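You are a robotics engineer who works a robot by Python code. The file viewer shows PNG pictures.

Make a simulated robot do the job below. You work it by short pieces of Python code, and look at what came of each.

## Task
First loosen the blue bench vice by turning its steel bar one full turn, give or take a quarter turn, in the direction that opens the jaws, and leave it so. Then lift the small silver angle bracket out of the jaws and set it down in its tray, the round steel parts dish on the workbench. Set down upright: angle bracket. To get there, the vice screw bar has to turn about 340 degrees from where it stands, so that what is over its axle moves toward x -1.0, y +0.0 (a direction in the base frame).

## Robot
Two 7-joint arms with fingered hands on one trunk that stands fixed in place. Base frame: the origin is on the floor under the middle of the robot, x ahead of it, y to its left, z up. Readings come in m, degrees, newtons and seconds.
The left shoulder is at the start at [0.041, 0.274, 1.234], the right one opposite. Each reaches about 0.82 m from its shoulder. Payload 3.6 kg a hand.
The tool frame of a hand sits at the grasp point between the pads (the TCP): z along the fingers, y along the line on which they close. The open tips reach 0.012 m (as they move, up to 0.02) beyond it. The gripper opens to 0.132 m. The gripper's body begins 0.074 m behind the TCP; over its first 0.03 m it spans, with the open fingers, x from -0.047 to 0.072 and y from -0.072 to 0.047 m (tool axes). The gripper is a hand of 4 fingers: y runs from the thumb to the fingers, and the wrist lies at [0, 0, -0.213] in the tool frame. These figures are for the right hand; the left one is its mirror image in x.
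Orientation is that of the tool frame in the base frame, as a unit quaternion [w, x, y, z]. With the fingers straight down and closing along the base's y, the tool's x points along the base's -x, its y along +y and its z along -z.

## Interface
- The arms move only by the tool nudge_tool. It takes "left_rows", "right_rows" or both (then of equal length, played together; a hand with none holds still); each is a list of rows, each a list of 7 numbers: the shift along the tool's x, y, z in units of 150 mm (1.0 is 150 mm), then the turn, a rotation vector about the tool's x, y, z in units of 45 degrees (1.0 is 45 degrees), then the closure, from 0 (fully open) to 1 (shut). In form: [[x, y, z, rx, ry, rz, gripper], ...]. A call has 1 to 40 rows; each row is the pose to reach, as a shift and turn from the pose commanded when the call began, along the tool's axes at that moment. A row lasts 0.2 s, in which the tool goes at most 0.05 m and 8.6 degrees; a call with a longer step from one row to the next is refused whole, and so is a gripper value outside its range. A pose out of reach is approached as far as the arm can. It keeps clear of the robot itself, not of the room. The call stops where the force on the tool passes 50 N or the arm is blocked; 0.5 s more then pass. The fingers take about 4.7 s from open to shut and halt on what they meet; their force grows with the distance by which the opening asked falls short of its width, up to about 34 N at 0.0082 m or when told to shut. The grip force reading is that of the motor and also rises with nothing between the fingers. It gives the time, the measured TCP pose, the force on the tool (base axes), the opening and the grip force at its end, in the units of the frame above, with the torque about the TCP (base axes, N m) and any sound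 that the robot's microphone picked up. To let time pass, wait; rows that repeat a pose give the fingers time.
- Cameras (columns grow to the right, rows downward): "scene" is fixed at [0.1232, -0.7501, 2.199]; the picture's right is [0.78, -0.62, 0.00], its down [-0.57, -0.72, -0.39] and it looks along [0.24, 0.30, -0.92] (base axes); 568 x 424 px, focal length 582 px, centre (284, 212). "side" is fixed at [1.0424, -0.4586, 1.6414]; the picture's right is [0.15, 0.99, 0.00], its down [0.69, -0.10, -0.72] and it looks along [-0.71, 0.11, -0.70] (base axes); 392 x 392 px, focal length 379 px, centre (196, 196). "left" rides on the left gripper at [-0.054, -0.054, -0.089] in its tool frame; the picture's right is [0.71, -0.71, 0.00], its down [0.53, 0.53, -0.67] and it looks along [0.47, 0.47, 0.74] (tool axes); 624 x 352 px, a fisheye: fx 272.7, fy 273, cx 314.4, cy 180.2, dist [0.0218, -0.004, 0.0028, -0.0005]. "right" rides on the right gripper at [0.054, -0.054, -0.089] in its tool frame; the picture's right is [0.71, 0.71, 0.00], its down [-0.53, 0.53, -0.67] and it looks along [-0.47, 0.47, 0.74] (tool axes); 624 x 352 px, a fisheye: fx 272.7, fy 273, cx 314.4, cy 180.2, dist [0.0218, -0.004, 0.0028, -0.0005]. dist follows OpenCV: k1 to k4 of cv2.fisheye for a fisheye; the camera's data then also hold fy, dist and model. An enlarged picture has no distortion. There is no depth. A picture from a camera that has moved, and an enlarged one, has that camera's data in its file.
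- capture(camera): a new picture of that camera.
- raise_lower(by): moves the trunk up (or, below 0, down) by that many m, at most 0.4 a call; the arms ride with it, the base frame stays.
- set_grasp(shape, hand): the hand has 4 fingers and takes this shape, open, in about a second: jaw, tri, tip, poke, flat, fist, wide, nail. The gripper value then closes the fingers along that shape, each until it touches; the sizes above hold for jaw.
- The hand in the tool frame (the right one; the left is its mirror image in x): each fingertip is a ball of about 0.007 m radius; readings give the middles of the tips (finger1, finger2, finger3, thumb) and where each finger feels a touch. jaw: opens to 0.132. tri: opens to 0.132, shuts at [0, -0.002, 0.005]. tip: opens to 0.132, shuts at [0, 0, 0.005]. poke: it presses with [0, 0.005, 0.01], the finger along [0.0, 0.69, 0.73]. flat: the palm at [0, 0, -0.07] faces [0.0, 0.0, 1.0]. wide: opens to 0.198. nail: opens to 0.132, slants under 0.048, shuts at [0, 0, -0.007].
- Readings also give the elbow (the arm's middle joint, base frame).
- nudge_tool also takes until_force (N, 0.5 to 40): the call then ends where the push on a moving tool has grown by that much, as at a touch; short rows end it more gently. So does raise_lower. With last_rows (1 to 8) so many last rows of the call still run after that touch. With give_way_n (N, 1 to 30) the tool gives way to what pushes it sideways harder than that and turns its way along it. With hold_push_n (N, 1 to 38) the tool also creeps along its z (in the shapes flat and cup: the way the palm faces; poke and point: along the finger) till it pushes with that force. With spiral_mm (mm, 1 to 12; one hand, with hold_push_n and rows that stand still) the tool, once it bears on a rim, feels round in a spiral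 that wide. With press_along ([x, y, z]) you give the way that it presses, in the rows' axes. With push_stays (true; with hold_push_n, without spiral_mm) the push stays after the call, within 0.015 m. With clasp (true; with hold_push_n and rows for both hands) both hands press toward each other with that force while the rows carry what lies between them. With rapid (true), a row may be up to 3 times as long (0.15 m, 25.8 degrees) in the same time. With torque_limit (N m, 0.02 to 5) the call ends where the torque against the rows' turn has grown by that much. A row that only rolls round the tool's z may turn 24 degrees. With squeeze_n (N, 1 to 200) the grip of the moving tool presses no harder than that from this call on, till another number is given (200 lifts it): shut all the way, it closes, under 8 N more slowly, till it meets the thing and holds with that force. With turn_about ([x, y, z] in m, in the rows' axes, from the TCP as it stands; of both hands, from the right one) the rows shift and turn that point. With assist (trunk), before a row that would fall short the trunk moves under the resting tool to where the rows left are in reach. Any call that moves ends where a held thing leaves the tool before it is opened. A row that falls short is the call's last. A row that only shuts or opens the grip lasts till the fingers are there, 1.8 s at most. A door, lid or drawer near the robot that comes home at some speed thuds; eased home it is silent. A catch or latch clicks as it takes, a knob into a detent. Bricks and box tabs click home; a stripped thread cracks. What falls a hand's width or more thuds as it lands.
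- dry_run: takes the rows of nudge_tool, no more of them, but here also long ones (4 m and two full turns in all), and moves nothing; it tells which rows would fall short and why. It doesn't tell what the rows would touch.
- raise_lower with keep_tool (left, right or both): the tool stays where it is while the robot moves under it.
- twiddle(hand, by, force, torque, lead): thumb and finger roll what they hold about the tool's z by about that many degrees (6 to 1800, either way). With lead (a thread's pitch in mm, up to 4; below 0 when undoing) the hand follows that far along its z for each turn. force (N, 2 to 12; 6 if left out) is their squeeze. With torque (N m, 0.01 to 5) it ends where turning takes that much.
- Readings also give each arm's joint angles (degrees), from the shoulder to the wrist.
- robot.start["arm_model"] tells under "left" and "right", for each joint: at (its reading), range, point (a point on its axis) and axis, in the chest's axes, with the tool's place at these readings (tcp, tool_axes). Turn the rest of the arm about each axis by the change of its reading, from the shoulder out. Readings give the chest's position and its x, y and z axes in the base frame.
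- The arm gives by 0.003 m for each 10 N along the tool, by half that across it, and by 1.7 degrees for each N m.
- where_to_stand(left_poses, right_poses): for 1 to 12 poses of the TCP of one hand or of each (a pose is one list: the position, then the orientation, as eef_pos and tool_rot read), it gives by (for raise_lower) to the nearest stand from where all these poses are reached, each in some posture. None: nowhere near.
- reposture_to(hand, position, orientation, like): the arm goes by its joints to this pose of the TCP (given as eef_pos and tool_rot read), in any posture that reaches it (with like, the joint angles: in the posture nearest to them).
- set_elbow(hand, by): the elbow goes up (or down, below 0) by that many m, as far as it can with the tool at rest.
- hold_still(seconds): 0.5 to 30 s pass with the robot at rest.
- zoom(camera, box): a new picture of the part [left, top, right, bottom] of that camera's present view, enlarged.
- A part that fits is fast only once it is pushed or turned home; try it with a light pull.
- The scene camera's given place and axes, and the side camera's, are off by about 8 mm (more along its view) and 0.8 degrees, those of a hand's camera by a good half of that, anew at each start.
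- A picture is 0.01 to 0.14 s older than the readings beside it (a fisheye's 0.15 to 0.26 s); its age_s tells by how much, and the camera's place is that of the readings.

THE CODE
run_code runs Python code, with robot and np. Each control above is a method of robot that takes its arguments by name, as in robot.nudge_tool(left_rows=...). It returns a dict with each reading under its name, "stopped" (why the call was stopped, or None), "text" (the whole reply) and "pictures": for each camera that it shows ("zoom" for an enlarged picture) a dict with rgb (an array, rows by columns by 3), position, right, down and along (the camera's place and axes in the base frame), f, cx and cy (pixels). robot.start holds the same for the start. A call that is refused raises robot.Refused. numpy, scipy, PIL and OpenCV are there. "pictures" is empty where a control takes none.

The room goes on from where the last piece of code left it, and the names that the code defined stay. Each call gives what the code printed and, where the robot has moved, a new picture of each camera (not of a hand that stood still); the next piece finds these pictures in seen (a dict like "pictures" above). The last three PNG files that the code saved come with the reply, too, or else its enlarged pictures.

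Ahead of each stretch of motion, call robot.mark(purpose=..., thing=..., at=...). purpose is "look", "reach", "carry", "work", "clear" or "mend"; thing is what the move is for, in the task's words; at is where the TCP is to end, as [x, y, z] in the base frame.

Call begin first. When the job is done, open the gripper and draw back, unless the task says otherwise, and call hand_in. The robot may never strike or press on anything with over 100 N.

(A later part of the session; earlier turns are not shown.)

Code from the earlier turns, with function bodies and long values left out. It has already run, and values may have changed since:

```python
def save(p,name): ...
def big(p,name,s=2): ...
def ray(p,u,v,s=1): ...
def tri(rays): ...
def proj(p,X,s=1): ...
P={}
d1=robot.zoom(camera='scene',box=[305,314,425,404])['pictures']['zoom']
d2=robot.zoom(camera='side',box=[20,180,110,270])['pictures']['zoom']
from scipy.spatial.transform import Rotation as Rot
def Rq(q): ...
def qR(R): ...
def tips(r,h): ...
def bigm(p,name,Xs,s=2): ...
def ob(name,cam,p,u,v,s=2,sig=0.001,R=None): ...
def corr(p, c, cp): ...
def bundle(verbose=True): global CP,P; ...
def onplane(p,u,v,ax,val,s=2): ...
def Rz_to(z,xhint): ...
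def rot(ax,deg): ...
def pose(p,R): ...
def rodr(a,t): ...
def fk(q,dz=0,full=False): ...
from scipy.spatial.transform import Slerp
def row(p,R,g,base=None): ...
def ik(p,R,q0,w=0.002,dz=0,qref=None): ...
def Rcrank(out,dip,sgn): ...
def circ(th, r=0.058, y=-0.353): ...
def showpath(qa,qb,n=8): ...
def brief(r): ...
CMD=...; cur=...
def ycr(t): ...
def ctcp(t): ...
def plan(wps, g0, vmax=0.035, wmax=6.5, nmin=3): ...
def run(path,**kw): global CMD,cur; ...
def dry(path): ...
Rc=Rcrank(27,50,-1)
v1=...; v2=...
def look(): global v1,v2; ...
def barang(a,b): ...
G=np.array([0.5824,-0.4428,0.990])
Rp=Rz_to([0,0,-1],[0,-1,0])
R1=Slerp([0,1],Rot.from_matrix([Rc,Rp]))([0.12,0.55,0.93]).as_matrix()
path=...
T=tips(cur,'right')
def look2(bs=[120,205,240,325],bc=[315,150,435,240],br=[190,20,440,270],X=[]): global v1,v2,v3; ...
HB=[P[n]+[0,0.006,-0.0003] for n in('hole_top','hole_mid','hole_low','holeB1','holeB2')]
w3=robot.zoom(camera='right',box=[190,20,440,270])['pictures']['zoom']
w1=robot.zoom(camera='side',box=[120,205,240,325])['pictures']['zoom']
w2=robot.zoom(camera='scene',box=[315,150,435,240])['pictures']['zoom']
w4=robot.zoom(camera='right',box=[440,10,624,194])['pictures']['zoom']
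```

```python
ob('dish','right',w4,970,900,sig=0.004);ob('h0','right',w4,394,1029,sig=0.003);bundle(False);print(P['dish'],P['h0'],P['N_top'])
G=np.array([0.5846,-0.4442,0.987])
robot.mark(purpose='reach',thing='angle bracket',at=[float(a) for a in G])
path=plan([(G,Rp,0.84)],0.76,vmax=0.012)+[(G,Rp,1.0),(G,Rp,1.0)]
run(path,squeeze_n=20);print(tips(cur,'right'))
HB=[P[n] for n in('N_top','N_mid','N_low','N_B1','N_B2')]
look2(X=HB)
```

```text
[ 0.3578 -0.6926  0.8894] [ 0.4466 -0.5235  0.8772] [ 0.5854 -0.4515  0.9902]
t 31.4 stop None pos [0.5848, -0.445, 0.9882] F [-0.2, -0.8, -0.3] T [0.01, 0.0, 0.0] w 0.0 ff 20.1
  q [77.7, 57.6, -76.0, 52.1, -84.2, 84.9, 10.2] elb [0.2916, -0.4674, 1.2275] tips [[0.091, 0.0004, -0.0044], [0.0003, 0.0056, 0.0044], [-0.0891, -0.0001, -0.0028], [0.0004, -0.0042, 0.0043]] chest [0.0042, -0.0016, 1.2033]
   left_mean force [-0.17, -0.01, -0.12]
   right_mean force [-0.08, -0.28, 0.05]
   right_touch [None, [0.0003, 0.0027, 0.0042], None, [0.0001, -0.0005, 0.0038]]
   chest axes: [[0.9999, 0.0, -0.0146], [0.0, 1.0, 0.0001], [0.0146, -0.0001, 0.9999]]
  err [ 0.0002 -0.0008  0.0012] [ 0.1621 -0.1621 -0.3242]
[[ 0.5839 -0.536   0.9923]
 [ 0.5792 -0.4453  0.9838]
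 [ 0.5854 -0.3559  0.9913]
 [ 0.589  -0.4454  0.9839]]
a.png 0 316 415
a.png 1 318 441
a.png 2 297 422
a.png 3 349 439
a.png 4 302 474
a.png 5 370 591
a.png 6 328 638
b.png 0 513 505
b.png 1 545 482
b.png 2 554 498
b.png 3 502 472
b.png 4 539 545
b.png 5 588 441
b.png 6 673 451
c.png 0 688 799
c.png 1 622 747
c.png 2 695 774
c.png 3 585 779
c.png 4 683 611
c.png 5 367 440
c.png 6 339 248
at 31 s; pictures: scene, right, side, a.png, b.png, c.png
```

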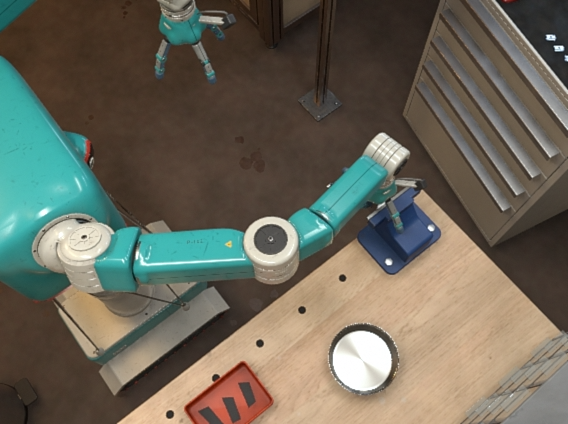

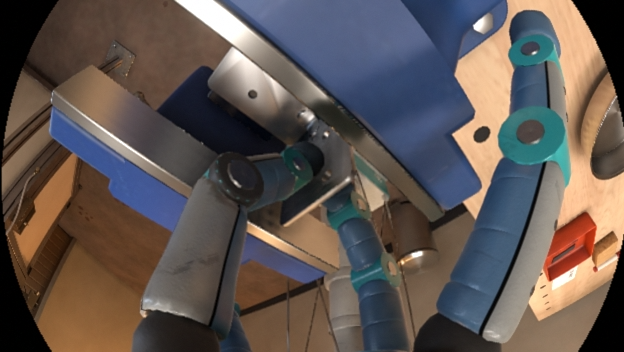

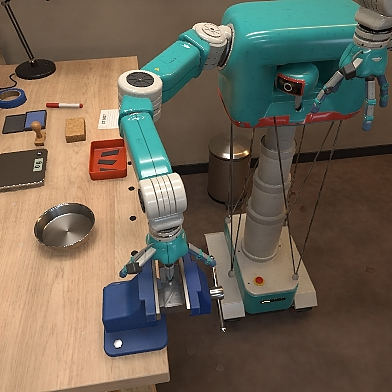

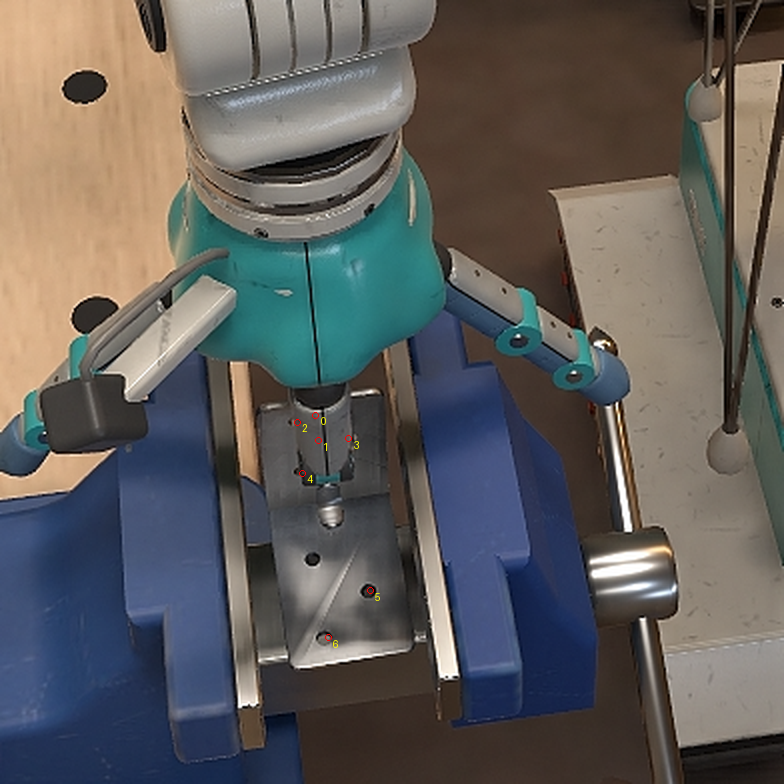

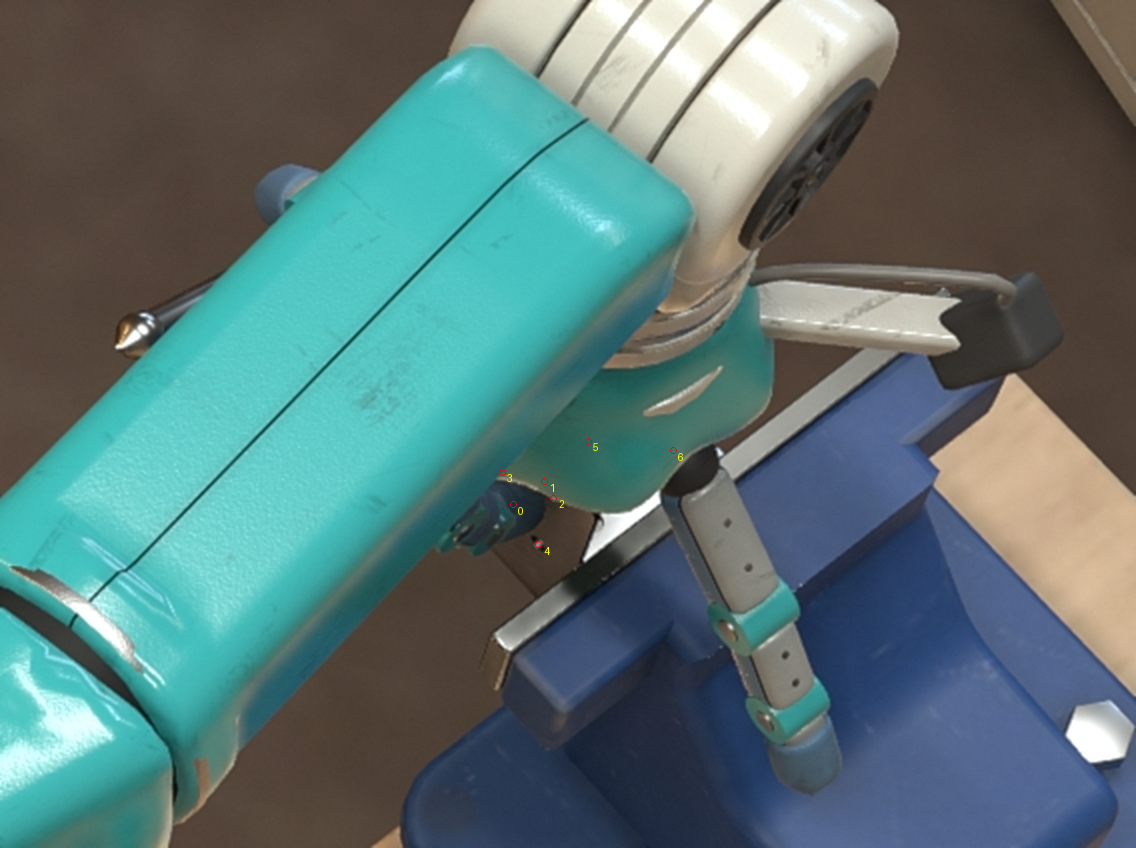

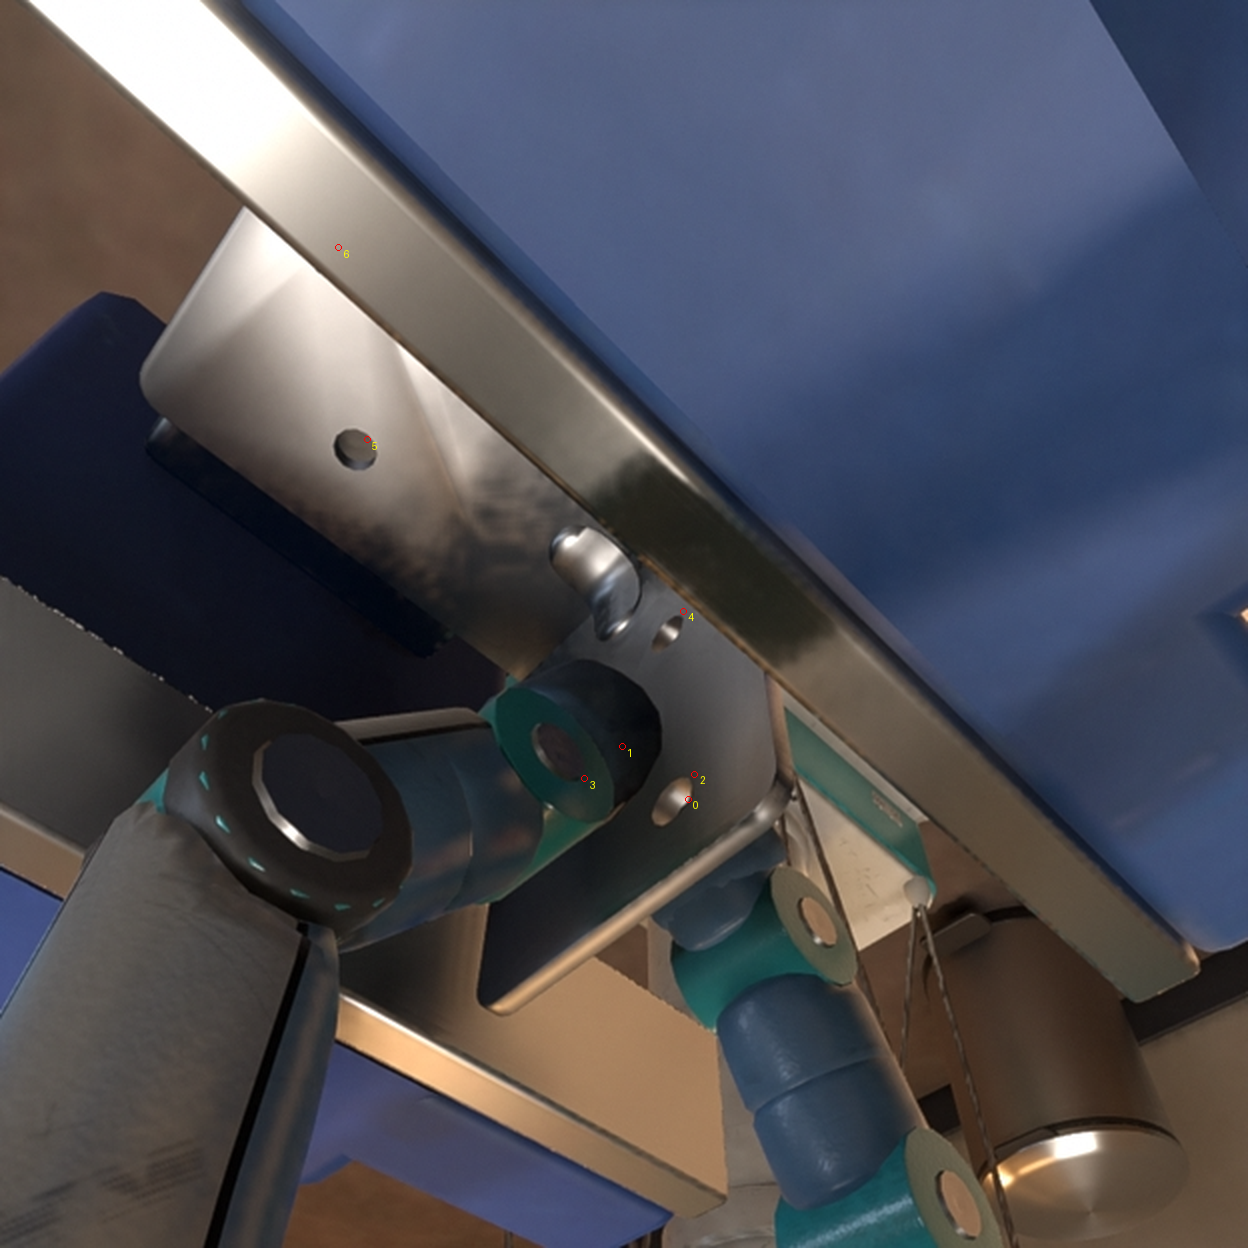

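```python
D1=corr(d1,'scene',CP);D2=corr(d2,'side',CP)
for z in(0.91,0.92,0.93):
    print(z,[round(float(np.linalg.norm(onplane(p,*uv,2,z)[:2]-P['dish'][:2])),3) for p,uv in[(D1,(224,400)),(D1,(890,440)),(D1,(540,84)),(D1,(570,763)),(D2,(122,445)),(D2,(652,355)),(D2,(450,199)),(D2,(320,584))]])
PL=np.array([P['dish'][0]-0.028,P['dish'][1]-0.001,0.937])
up=G+[0,-0.0015,0.085]
path=plan([(G+[0,-0.001,0.015],Rp,1),(up,Rp,1)],1,vmax=0.012)
if dry(path):
    robot.mark(purpose='carry',thing='angle bracket',at=[float(a) for a in PL])
    run(path)
    if not cur['stopped'] and cur.get('right_touch') and cur['right_touch'][1] and cur['right_touch'][3]:
        look2(X=[h+np.array(cur['right_eef_pos'])-[0.5848,-0.445,0.9882] for h in HB])
```

```text
0.91 [0.075, 0.077, 0.077, 0.075, 0.078, 0.074, 0.084, 0.068]
0.92 [0.075, 0.075, 0.075, 0.075, 0.075, 0.076, 0.074, 0.075]
0.93 [0.076, 0.074, 0.073, 0.076, 0.073, 0.079, 0.065, 0.083]
every row is in reach
right fingertips at the last pose, as now bent (base frame): [[0.585, -0.537, 1.077], [0.58, -0.446, 1.068], [0.585, -0.357, 1.075], [0.589, -0.446, 1.068]]
t 33.9 stop None pos [0.586, -0.4476, 1.0709] F [0.3, 0.7, -1.0] T [0.0, 0.02, -0.03] w 0.0 ff 20.1
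  q [85.5, 58.9, -74.9, 49.1, -83.4, 93.8, 8.3] elb [0.2943, -0.458, 1.2646] tips [[0.076, -0.0001, 0.004], [0.0003, 0.0056, 0.0044], [-0.0747, 0.0008, 0.0034], [0.0004, -0.0042, 0.0043]] chest [0.0043, -0.0016, 1.2033]
   right_touch [None, [0.0002, 0.0022, 0.0041], None, [-0.0004, -0.0011, 0.0044]]
   chest axes: [[0.9999, 0.0, -0.0146], [0.0, 1.0, 0.0001], [0.0146, -0.0001, 0.9999]]
  err [ 0.0014 -0.0019 -0.0011] [ 0.1621 -0.1621 -0.3242]
a.png 0 293 258
a.png 1 295 284
a.png 2 272 264
a.png 3 328 284
a.png 4 278 323
a.png 5 352 448
a.png 6 306 496
b.png 0 571 367
b.png 1 604 342
b.png 2 614 359
b.png 3 558 333
b.png 4 597 411
b.png 5 648 305
b.png 6 738 315
c.png 0 688 809
c.png 1 621 756
c.png 2 694 784
c.png 3 583 787
c.png 4 683 618
c.png 5 364 444
c.png 6 335 250
at 34 s; pictures: scene, right, side, a.png, b.png, c.png
```

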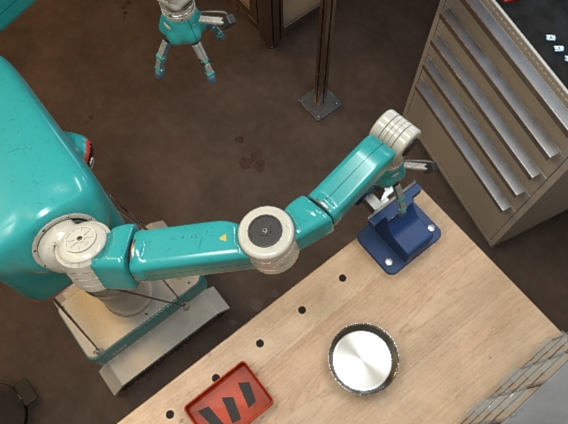

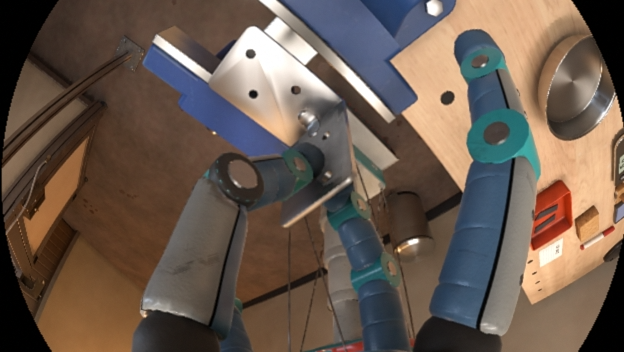

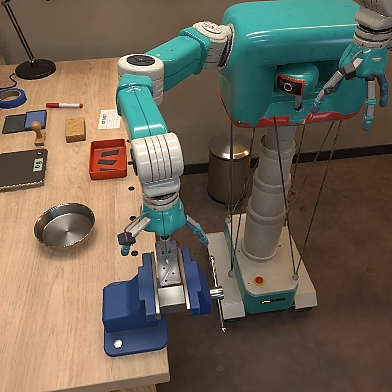

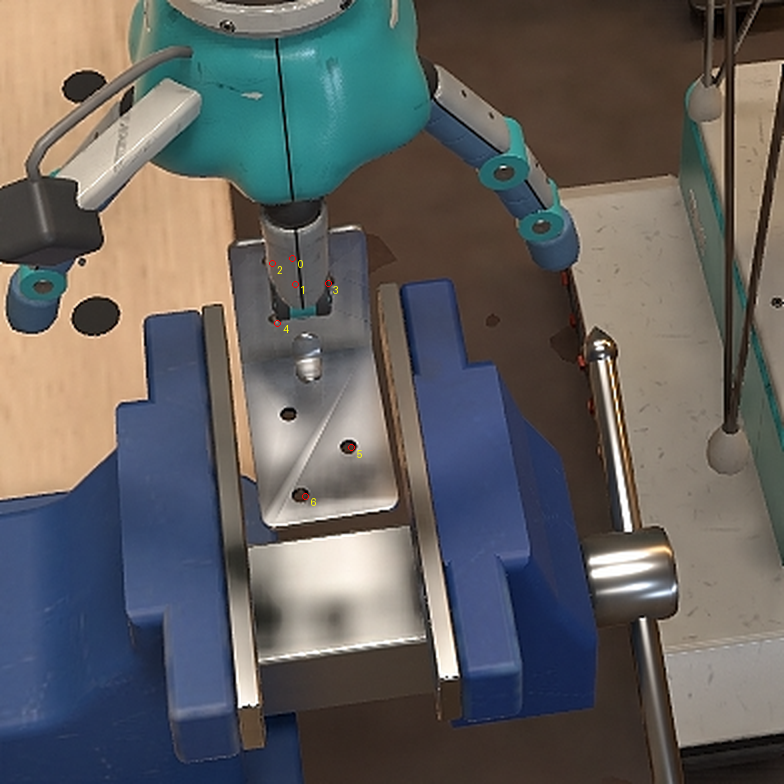

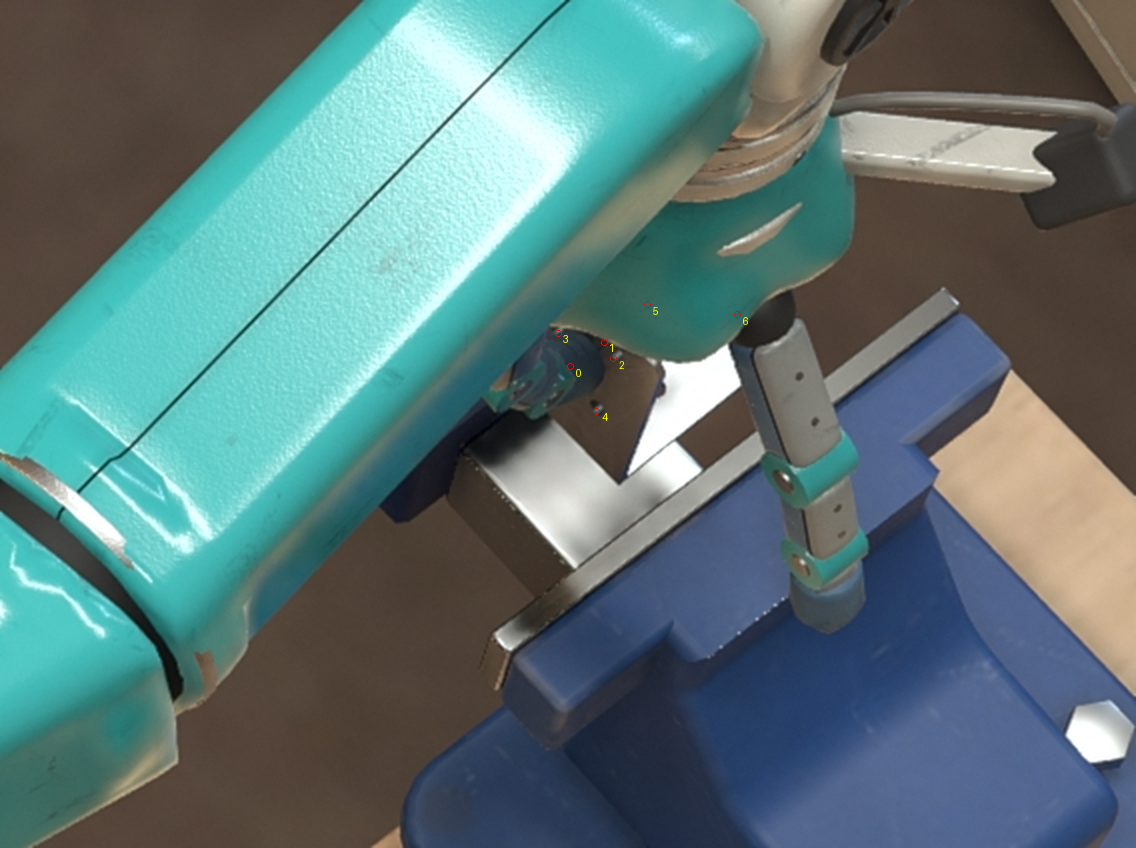

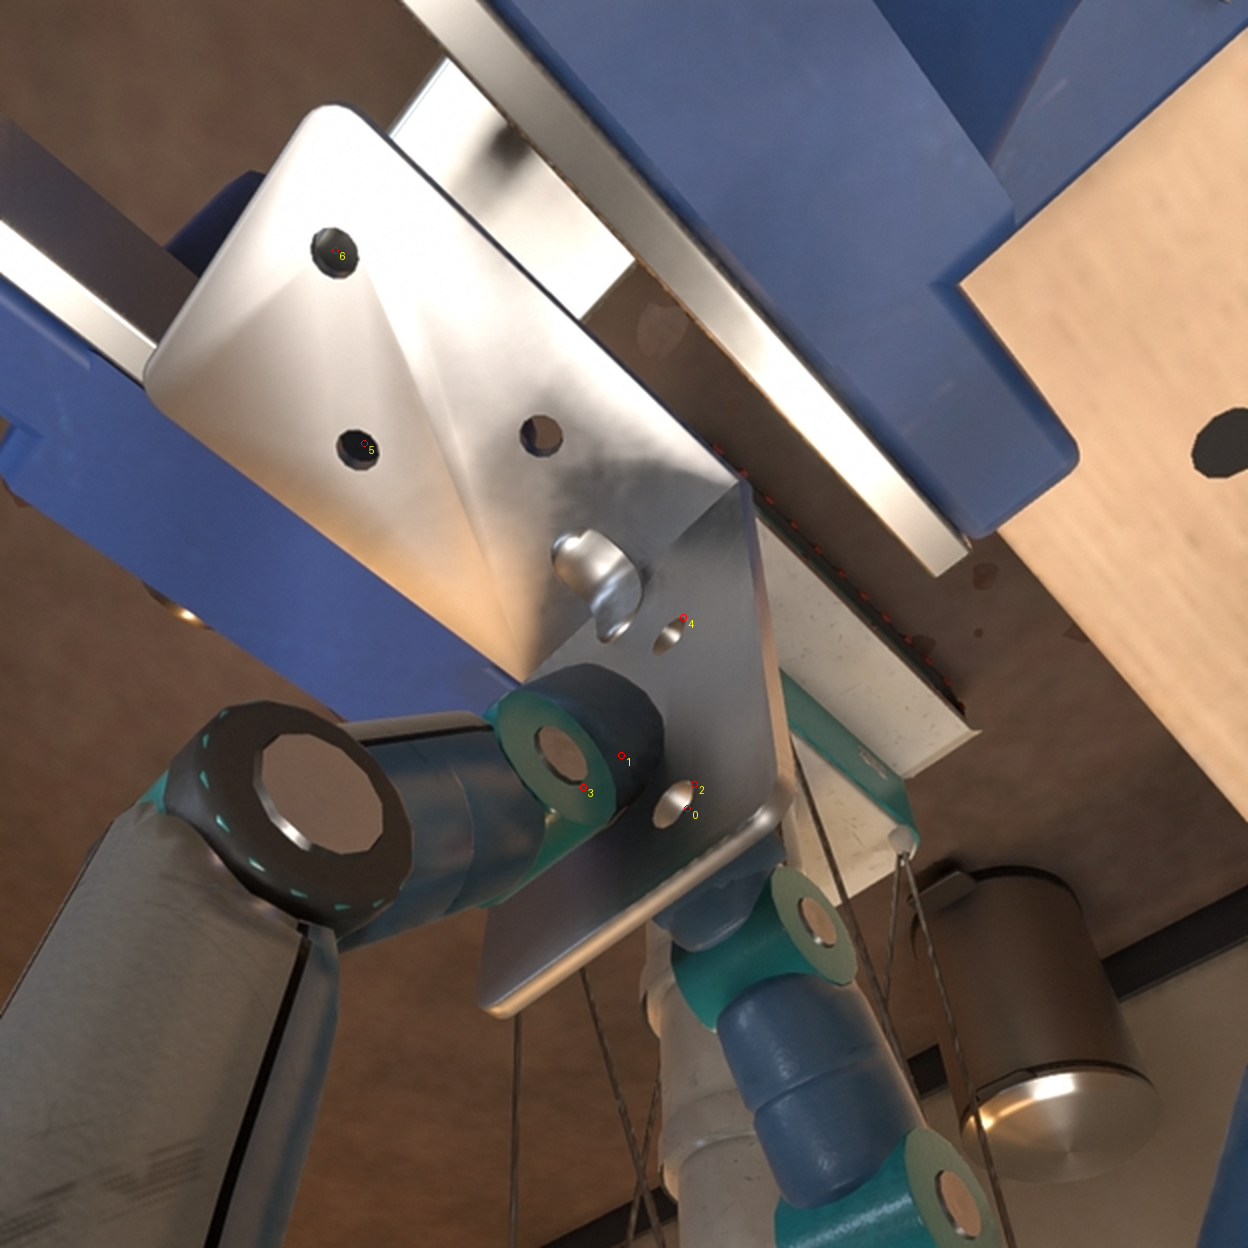

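```python
path=plan([([0.50,-0.54,1.075],Rp,1),(PL+[0.012,0.012,0.075],Rp,1),(PL+[0,0,0.012],Rp,1)],1,vmax=0.028)
for p,_,_ in path: print(p)
if dry(path):
    robot.mark(purpose='carry',thing='angle bracket',at=[float(a) for a in PL])
    run(path);print(tips(cur,'right'))
    look2(bs=[5,150,125,270],bc=[295,300,435,405],X=[h+np.array(cur['right_eef_pos'])-[0.5848,-0.445,0.9882] for h in HB]+[P['dish']])
```

```text
[ 0.5797 -0.4516  1.0725]
[ 0.5678 -0.4657  1.0735]
[ 0.5494 -0.4869  1.0744]
[ 0.5308 -0.5076  1.0749]
[ 0.512  -0.5277  1.075 ]
[ 0.4926 -0.5473  1.0748]
[ 0.4709 -0.5679  1.0727]
[ 0.4474 -0.5892  1.0683]
[ 0.4234 -0.6104  1.0618]
[ 0.4001 -0.6306  1.0535]
[ 0.3788 -0.649   1.0436]
[ 0.3607 -0.6646  1.0323]
[ 0.3471 -0.6766  1.0197]
[ 0.3388 -0.6845  1.0047]
[ 0.3329 -0.6903  0.9782]
[ 0.3304 -0.6929  0.9575]
[ 0.3298 -0.6936  0.949 ]
every row is in reach
right fingertips at the last pose, as now bent (base frame): [[0.33, -0.77, 0.945], [0.325, -0.694, 0.945], [0.33, -0.619, 0.945], [0.334, -0.694, 0.945]]
t 37.5 stop None pos [0.3306, -0.6937, 0.9499] F [0.5, 0.4, 0.5] T [0.03, 0.0, 0.0] w 0.0 ff 20.1
  q [53.7, 102.6, -82.8, 76.7, -66.7, 64.6, -18.3] elb [0.0851, -0.5835, 1.2776] tips [[0.076, -0.0001, 0.004], [0.0003, 0.0056, 0.0044], [-0.0747, 0.0008, 0.0034], [0.0004, -0.0042, 0.0043]] chest [0.0038, 0.0009, 1.2062]
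   right_touch [None, [0.0002, 0.0025, 0.0041], None, [-0.0003, -0.0006, 0.0037]]
   chest axes: [[0.9999, 0.0, -0.0141], [0.0, 1.0, 0.0002], [0.0141, -0.0002, 0.9999]]
  err [ 0.0008 -0.0001  0.0009] [ 0.162  -0.162  -0.2429]
[[ 0.3304 -0.7697  0.9457]
 [ 0.325  -0.694   0.9455]
 [ 0.3301 -0.619   0.9467]
 [ 0.3348 -0.6941  0.9456]]
a.png 0 379 376
a.png 1 376 394
a.png 2 357 378
a.png 3 407 396
a.png 4 375 428
a.png 5 424 519
a.png 6 381 552
a.png 7 409 531
b.png 0 477 539
b.png 1 506 516
b.png 2 513 540
b.png 3 467 498
b.png 4 502 555
b.png 5 550 428
b.png 6 629 438
b.png 7 545 485
c.png 0 684 808
c.png 1 618 755
c.png 2 691 784
c.png 3 580 786
c.png 4 680 618
c.png 5 362 443
c.png 6 333 250
c.png 7 483 384
at 38 s; pictures: scene, right, side, a.png, b.png, c.png
```

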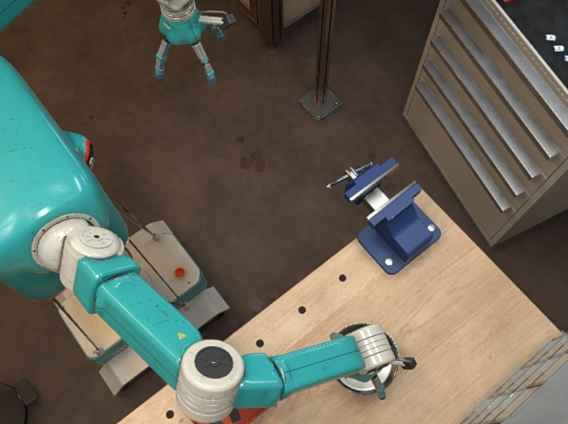

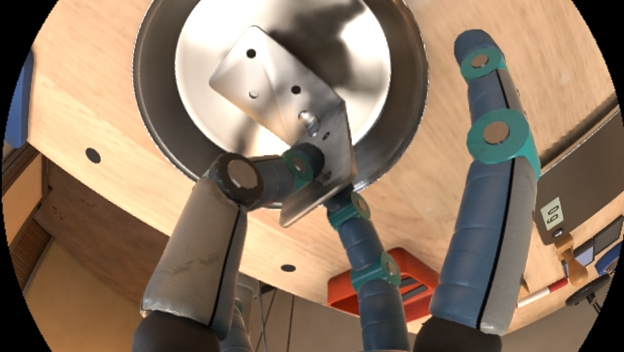

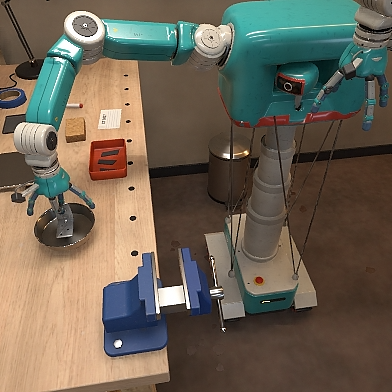

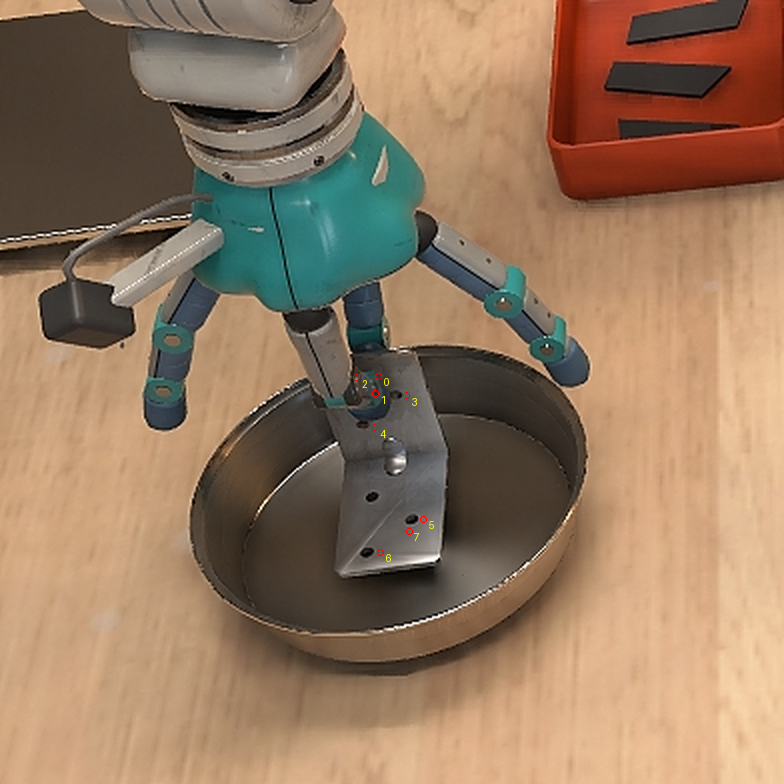

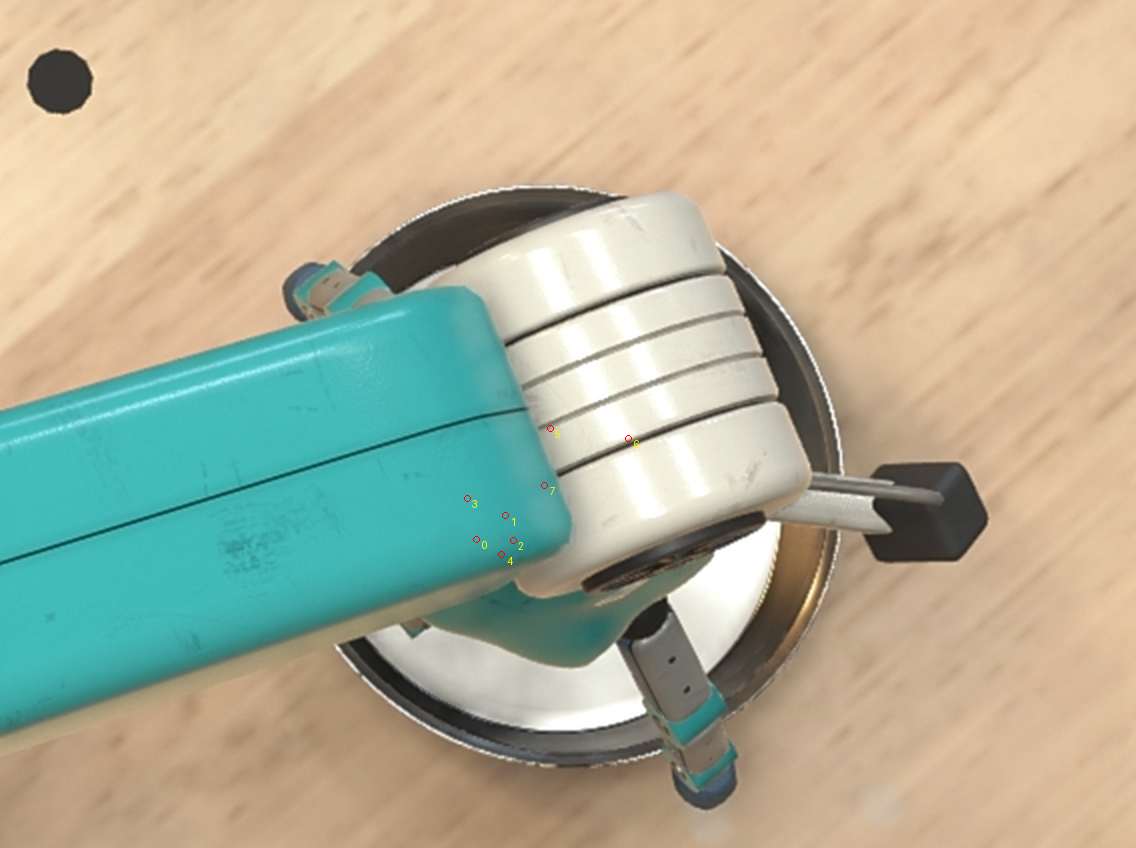

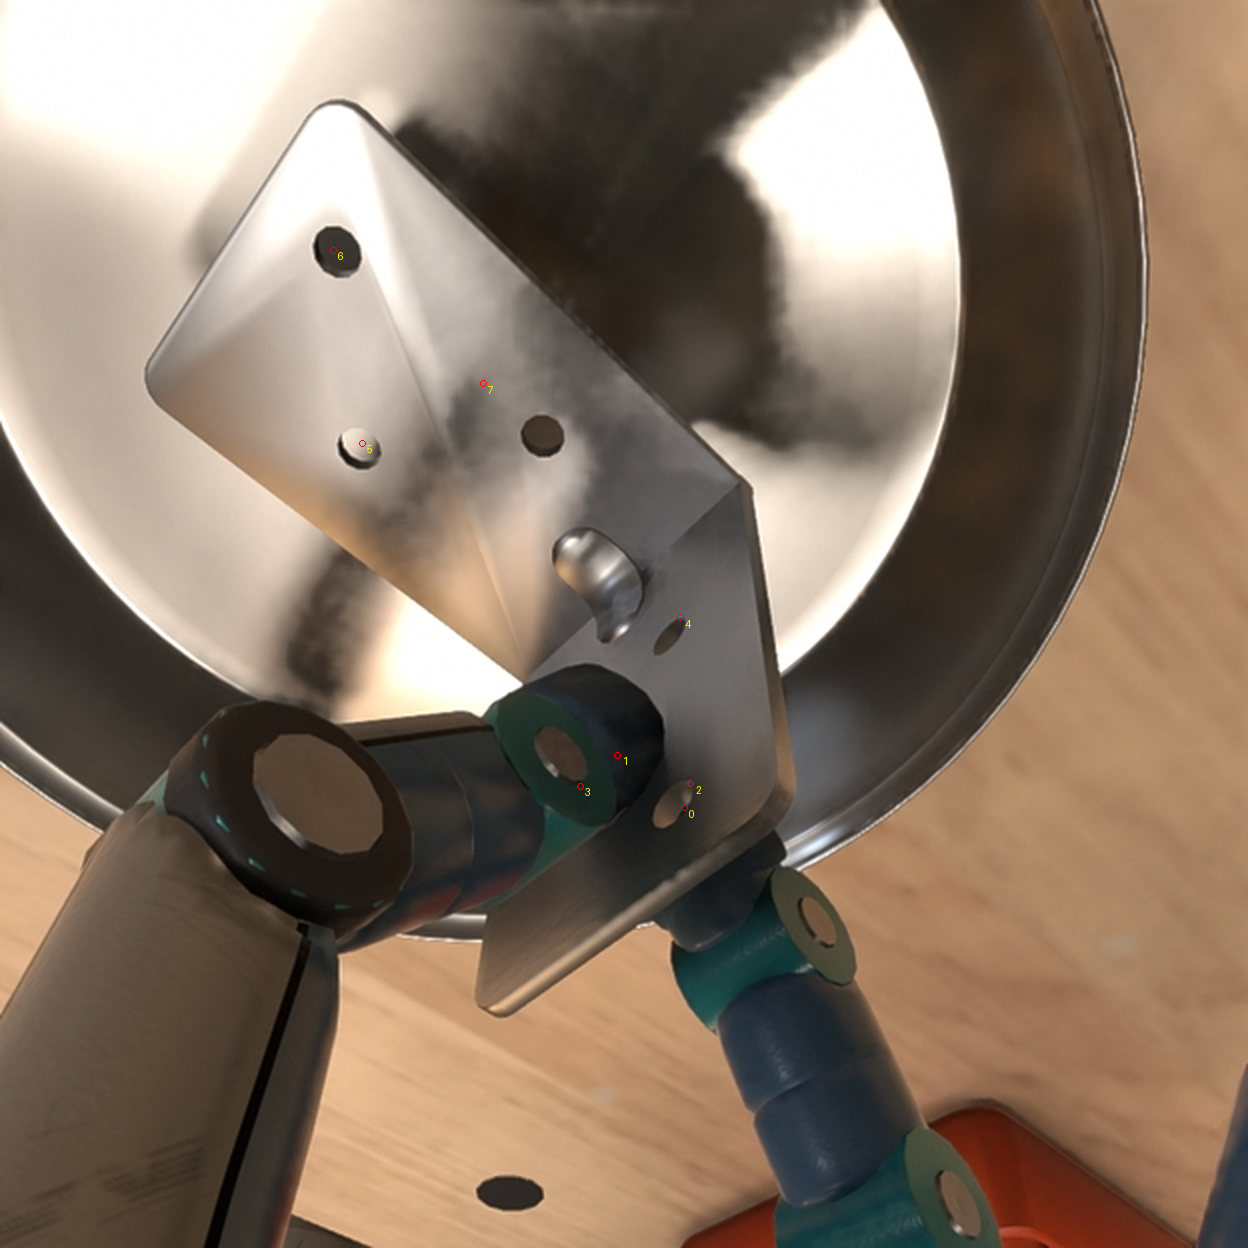

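```python
robot.mark(purpose='carry',thing='angle bracket',at=[float(a) for a in PL])
run([(PL+[0,0,z],Rp,1) for z in np.arange(0.010,-0.0081,-0.002)],until_force=2.5)
look2(bs=[5,150,125,270],bc=[295,300,435,405])
```

```text
t 39.6 stop stopped in row 8 (right hand): the force on the tool changed by as much as was asked; the commanded pose now lies on the row's line, as far along as the tool got pos [0.3313, -0.6935, 0.9386] F [0.9, 1.7, 0.5] T [-0.01, -0.01, -0.01] w 0.0 ff 19.9
  q [52.6, 101.6, -83.1, 76.2, -66.4, 63.0, -18.6] elb [0.0904, -0.5854, 1.2748] tips [[0.076, -0.0001, 0.004], [-0.0003, 0.0057, 0.0034], [-0.0747, 0.0008, 0.0034], [0.0004, -0.0042, 0.0043]] chest [0.0036, 0.0013, 1.2062]
   right_touch [None, [-0.0006, 0.0012, 0.0034], None, [0.0003, -0.0005, 0.0041]]
   stopped in row 8 (right hand): the force on the tool changed by as much as was asked; the commanded pose now lies on the row's line, as far along as the tool got
  err [0. 0. 0.] [0. 0. 0.]
a.png 0 387 395
a.png 1 383 415
b.png 0 472 541
b.png 1 503 519
c.png 0 673 815
c.png 1 610 753
at 40 s; pictures: scene, right, side, a.png, b.png, c.png
```

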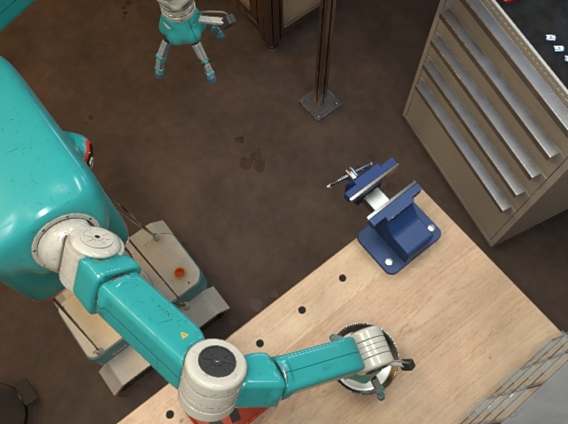

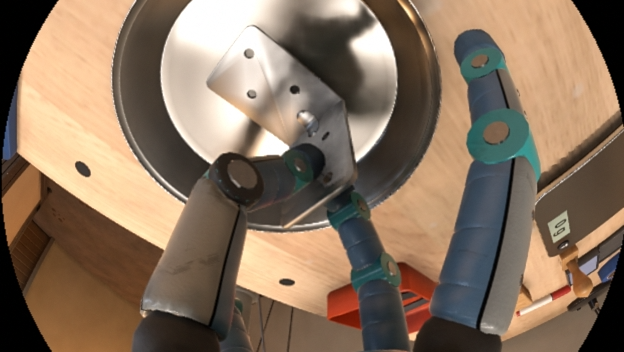

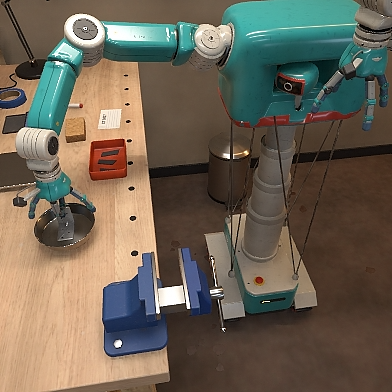

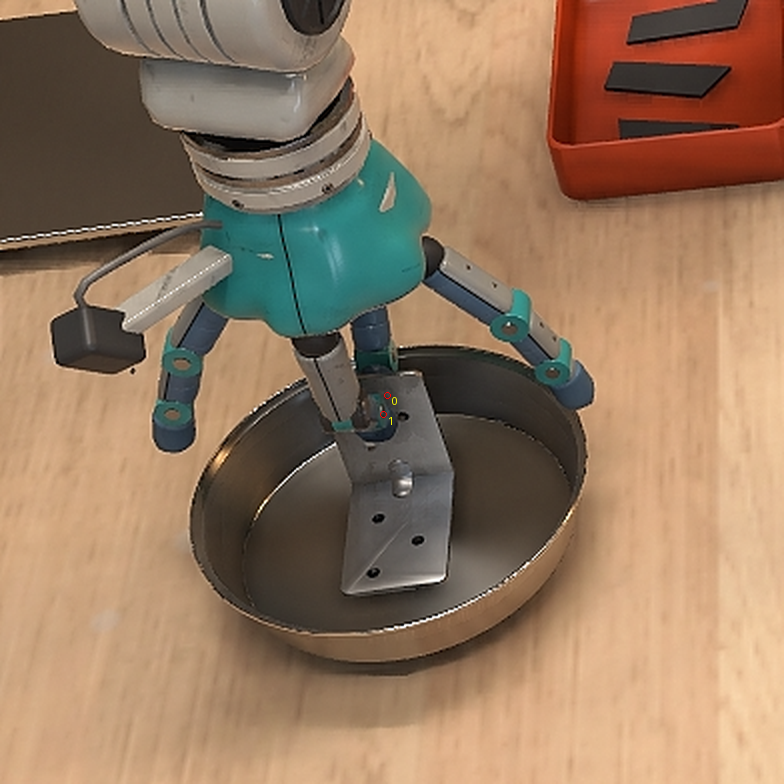

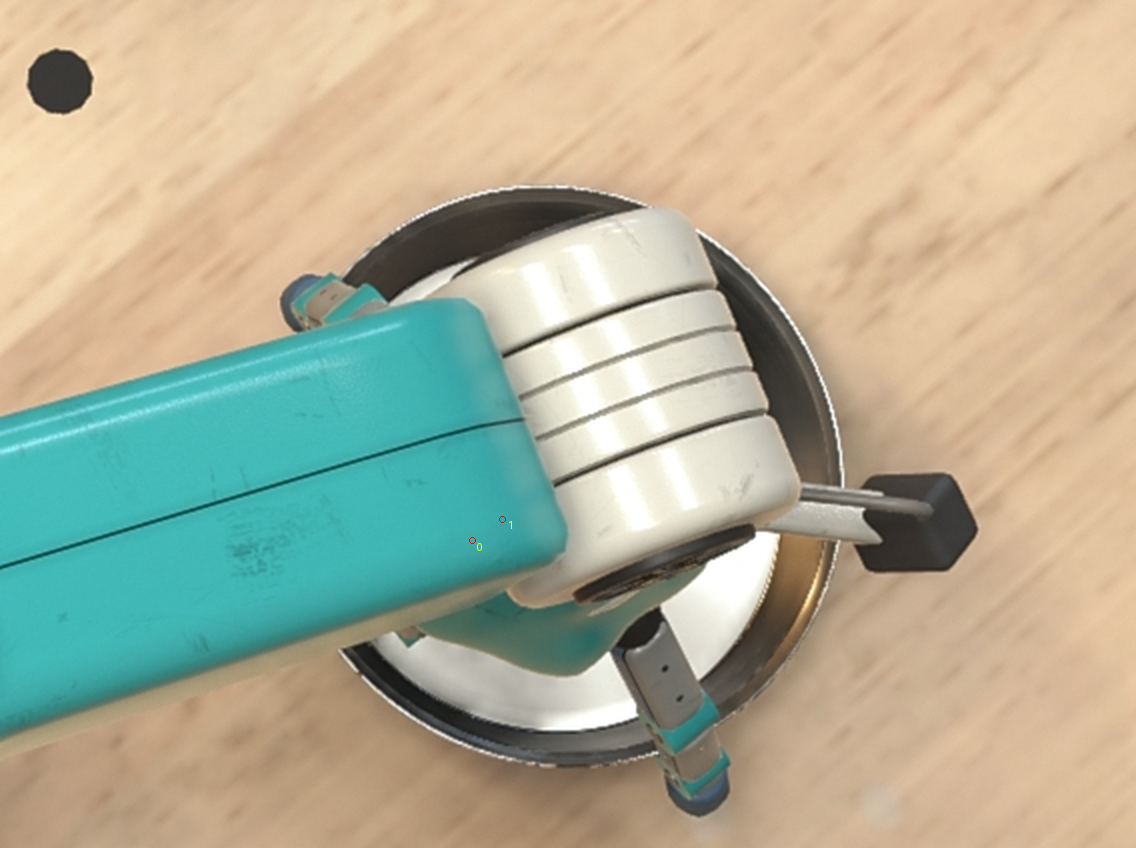

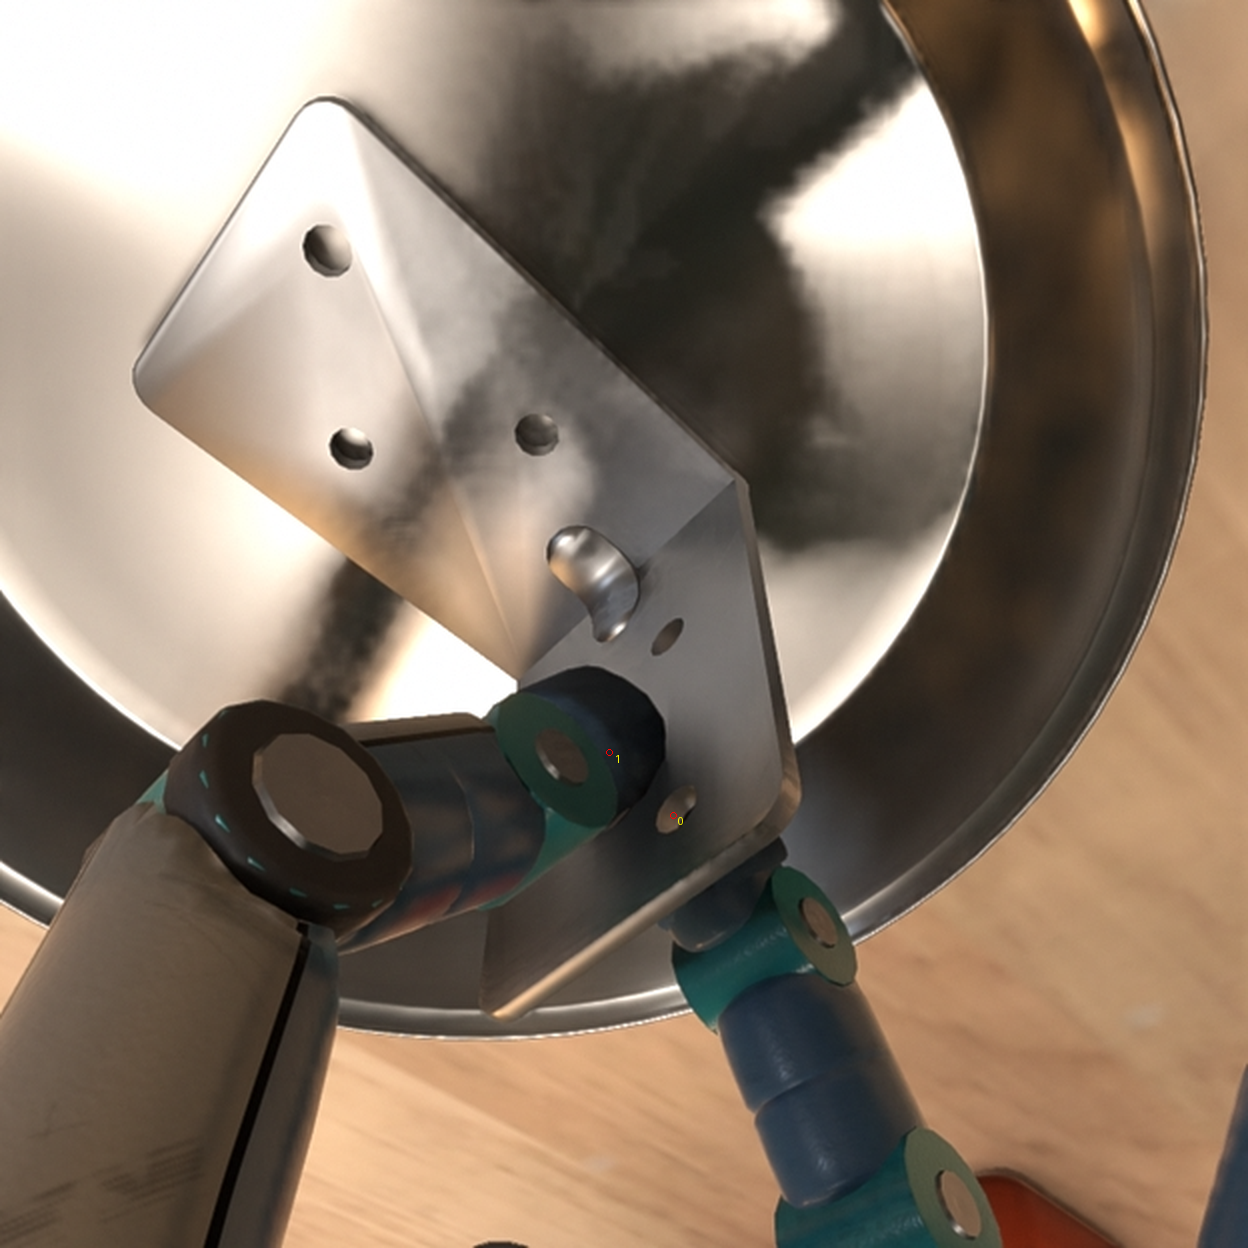

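```python
p0,R0=CMD
end=p0+[0.0,0.07,0.16]
path=[(p0,R0,0.82)]+plan([(p0+[0,0,0.06],R0,0.55),(end,R0,0.0)],0.82,vmax=0.014)
path+=[(end,R0,0.0)]
if dry(path):
    robot.mark(purpose='clear',thing='angle bracket',at=[float(a) for a in end])
    run(path)
    f1=robot.zoom(camera='side',box=[15,170,115,270])['pictures']['zoom'];big(f1,'c.png')
    look()
```

```text
every row is in reach
right fingertips at the last pose, as now bent (base frame): [[0.33, -0.699, 1.094], [0.324, -0.623, 1.094], [0.33, -0.548, 1.094], [0.334, -0.623, 1.094]]
t 44.4 stop None pos [0.3309, -0.6251, 1.0979] F [0.3, -0.9, -0.8] T [0.02, 0.04, 0.02] w 0.1321 ff 0.1
  q [64.3, 112.9, -68.2, 92.0, -70.4, 86.3, -4.0] elb [0.0429, -0.5771, 1.3171] tips [[0.0959, -0.0001, -0.0084], [0.0001, 0.0732, 0.0055], [-0.0959, -0.0006, -0.0093], [0.0002, -0.0722, 0.0047]] chest [0.0037, 0.001, 1.2062]
   chest axes: [[0.9999, 0.0, -0.0141], [0.0, 1.0, 0.0001], [0.0141, -0.0001, 0.9999]]
  err [-0.0004 -0.0016 -0.0007] [0. 0. 0.]
tip [ 0.3304 -0.721   1.1062] ang 147.8059236232632 r 0.33533653665888513
a.png 0 -836 -561
b.png 0 704 2171
at 44 s; pictures: scene, right, side, c.png, a.png, b.png
```

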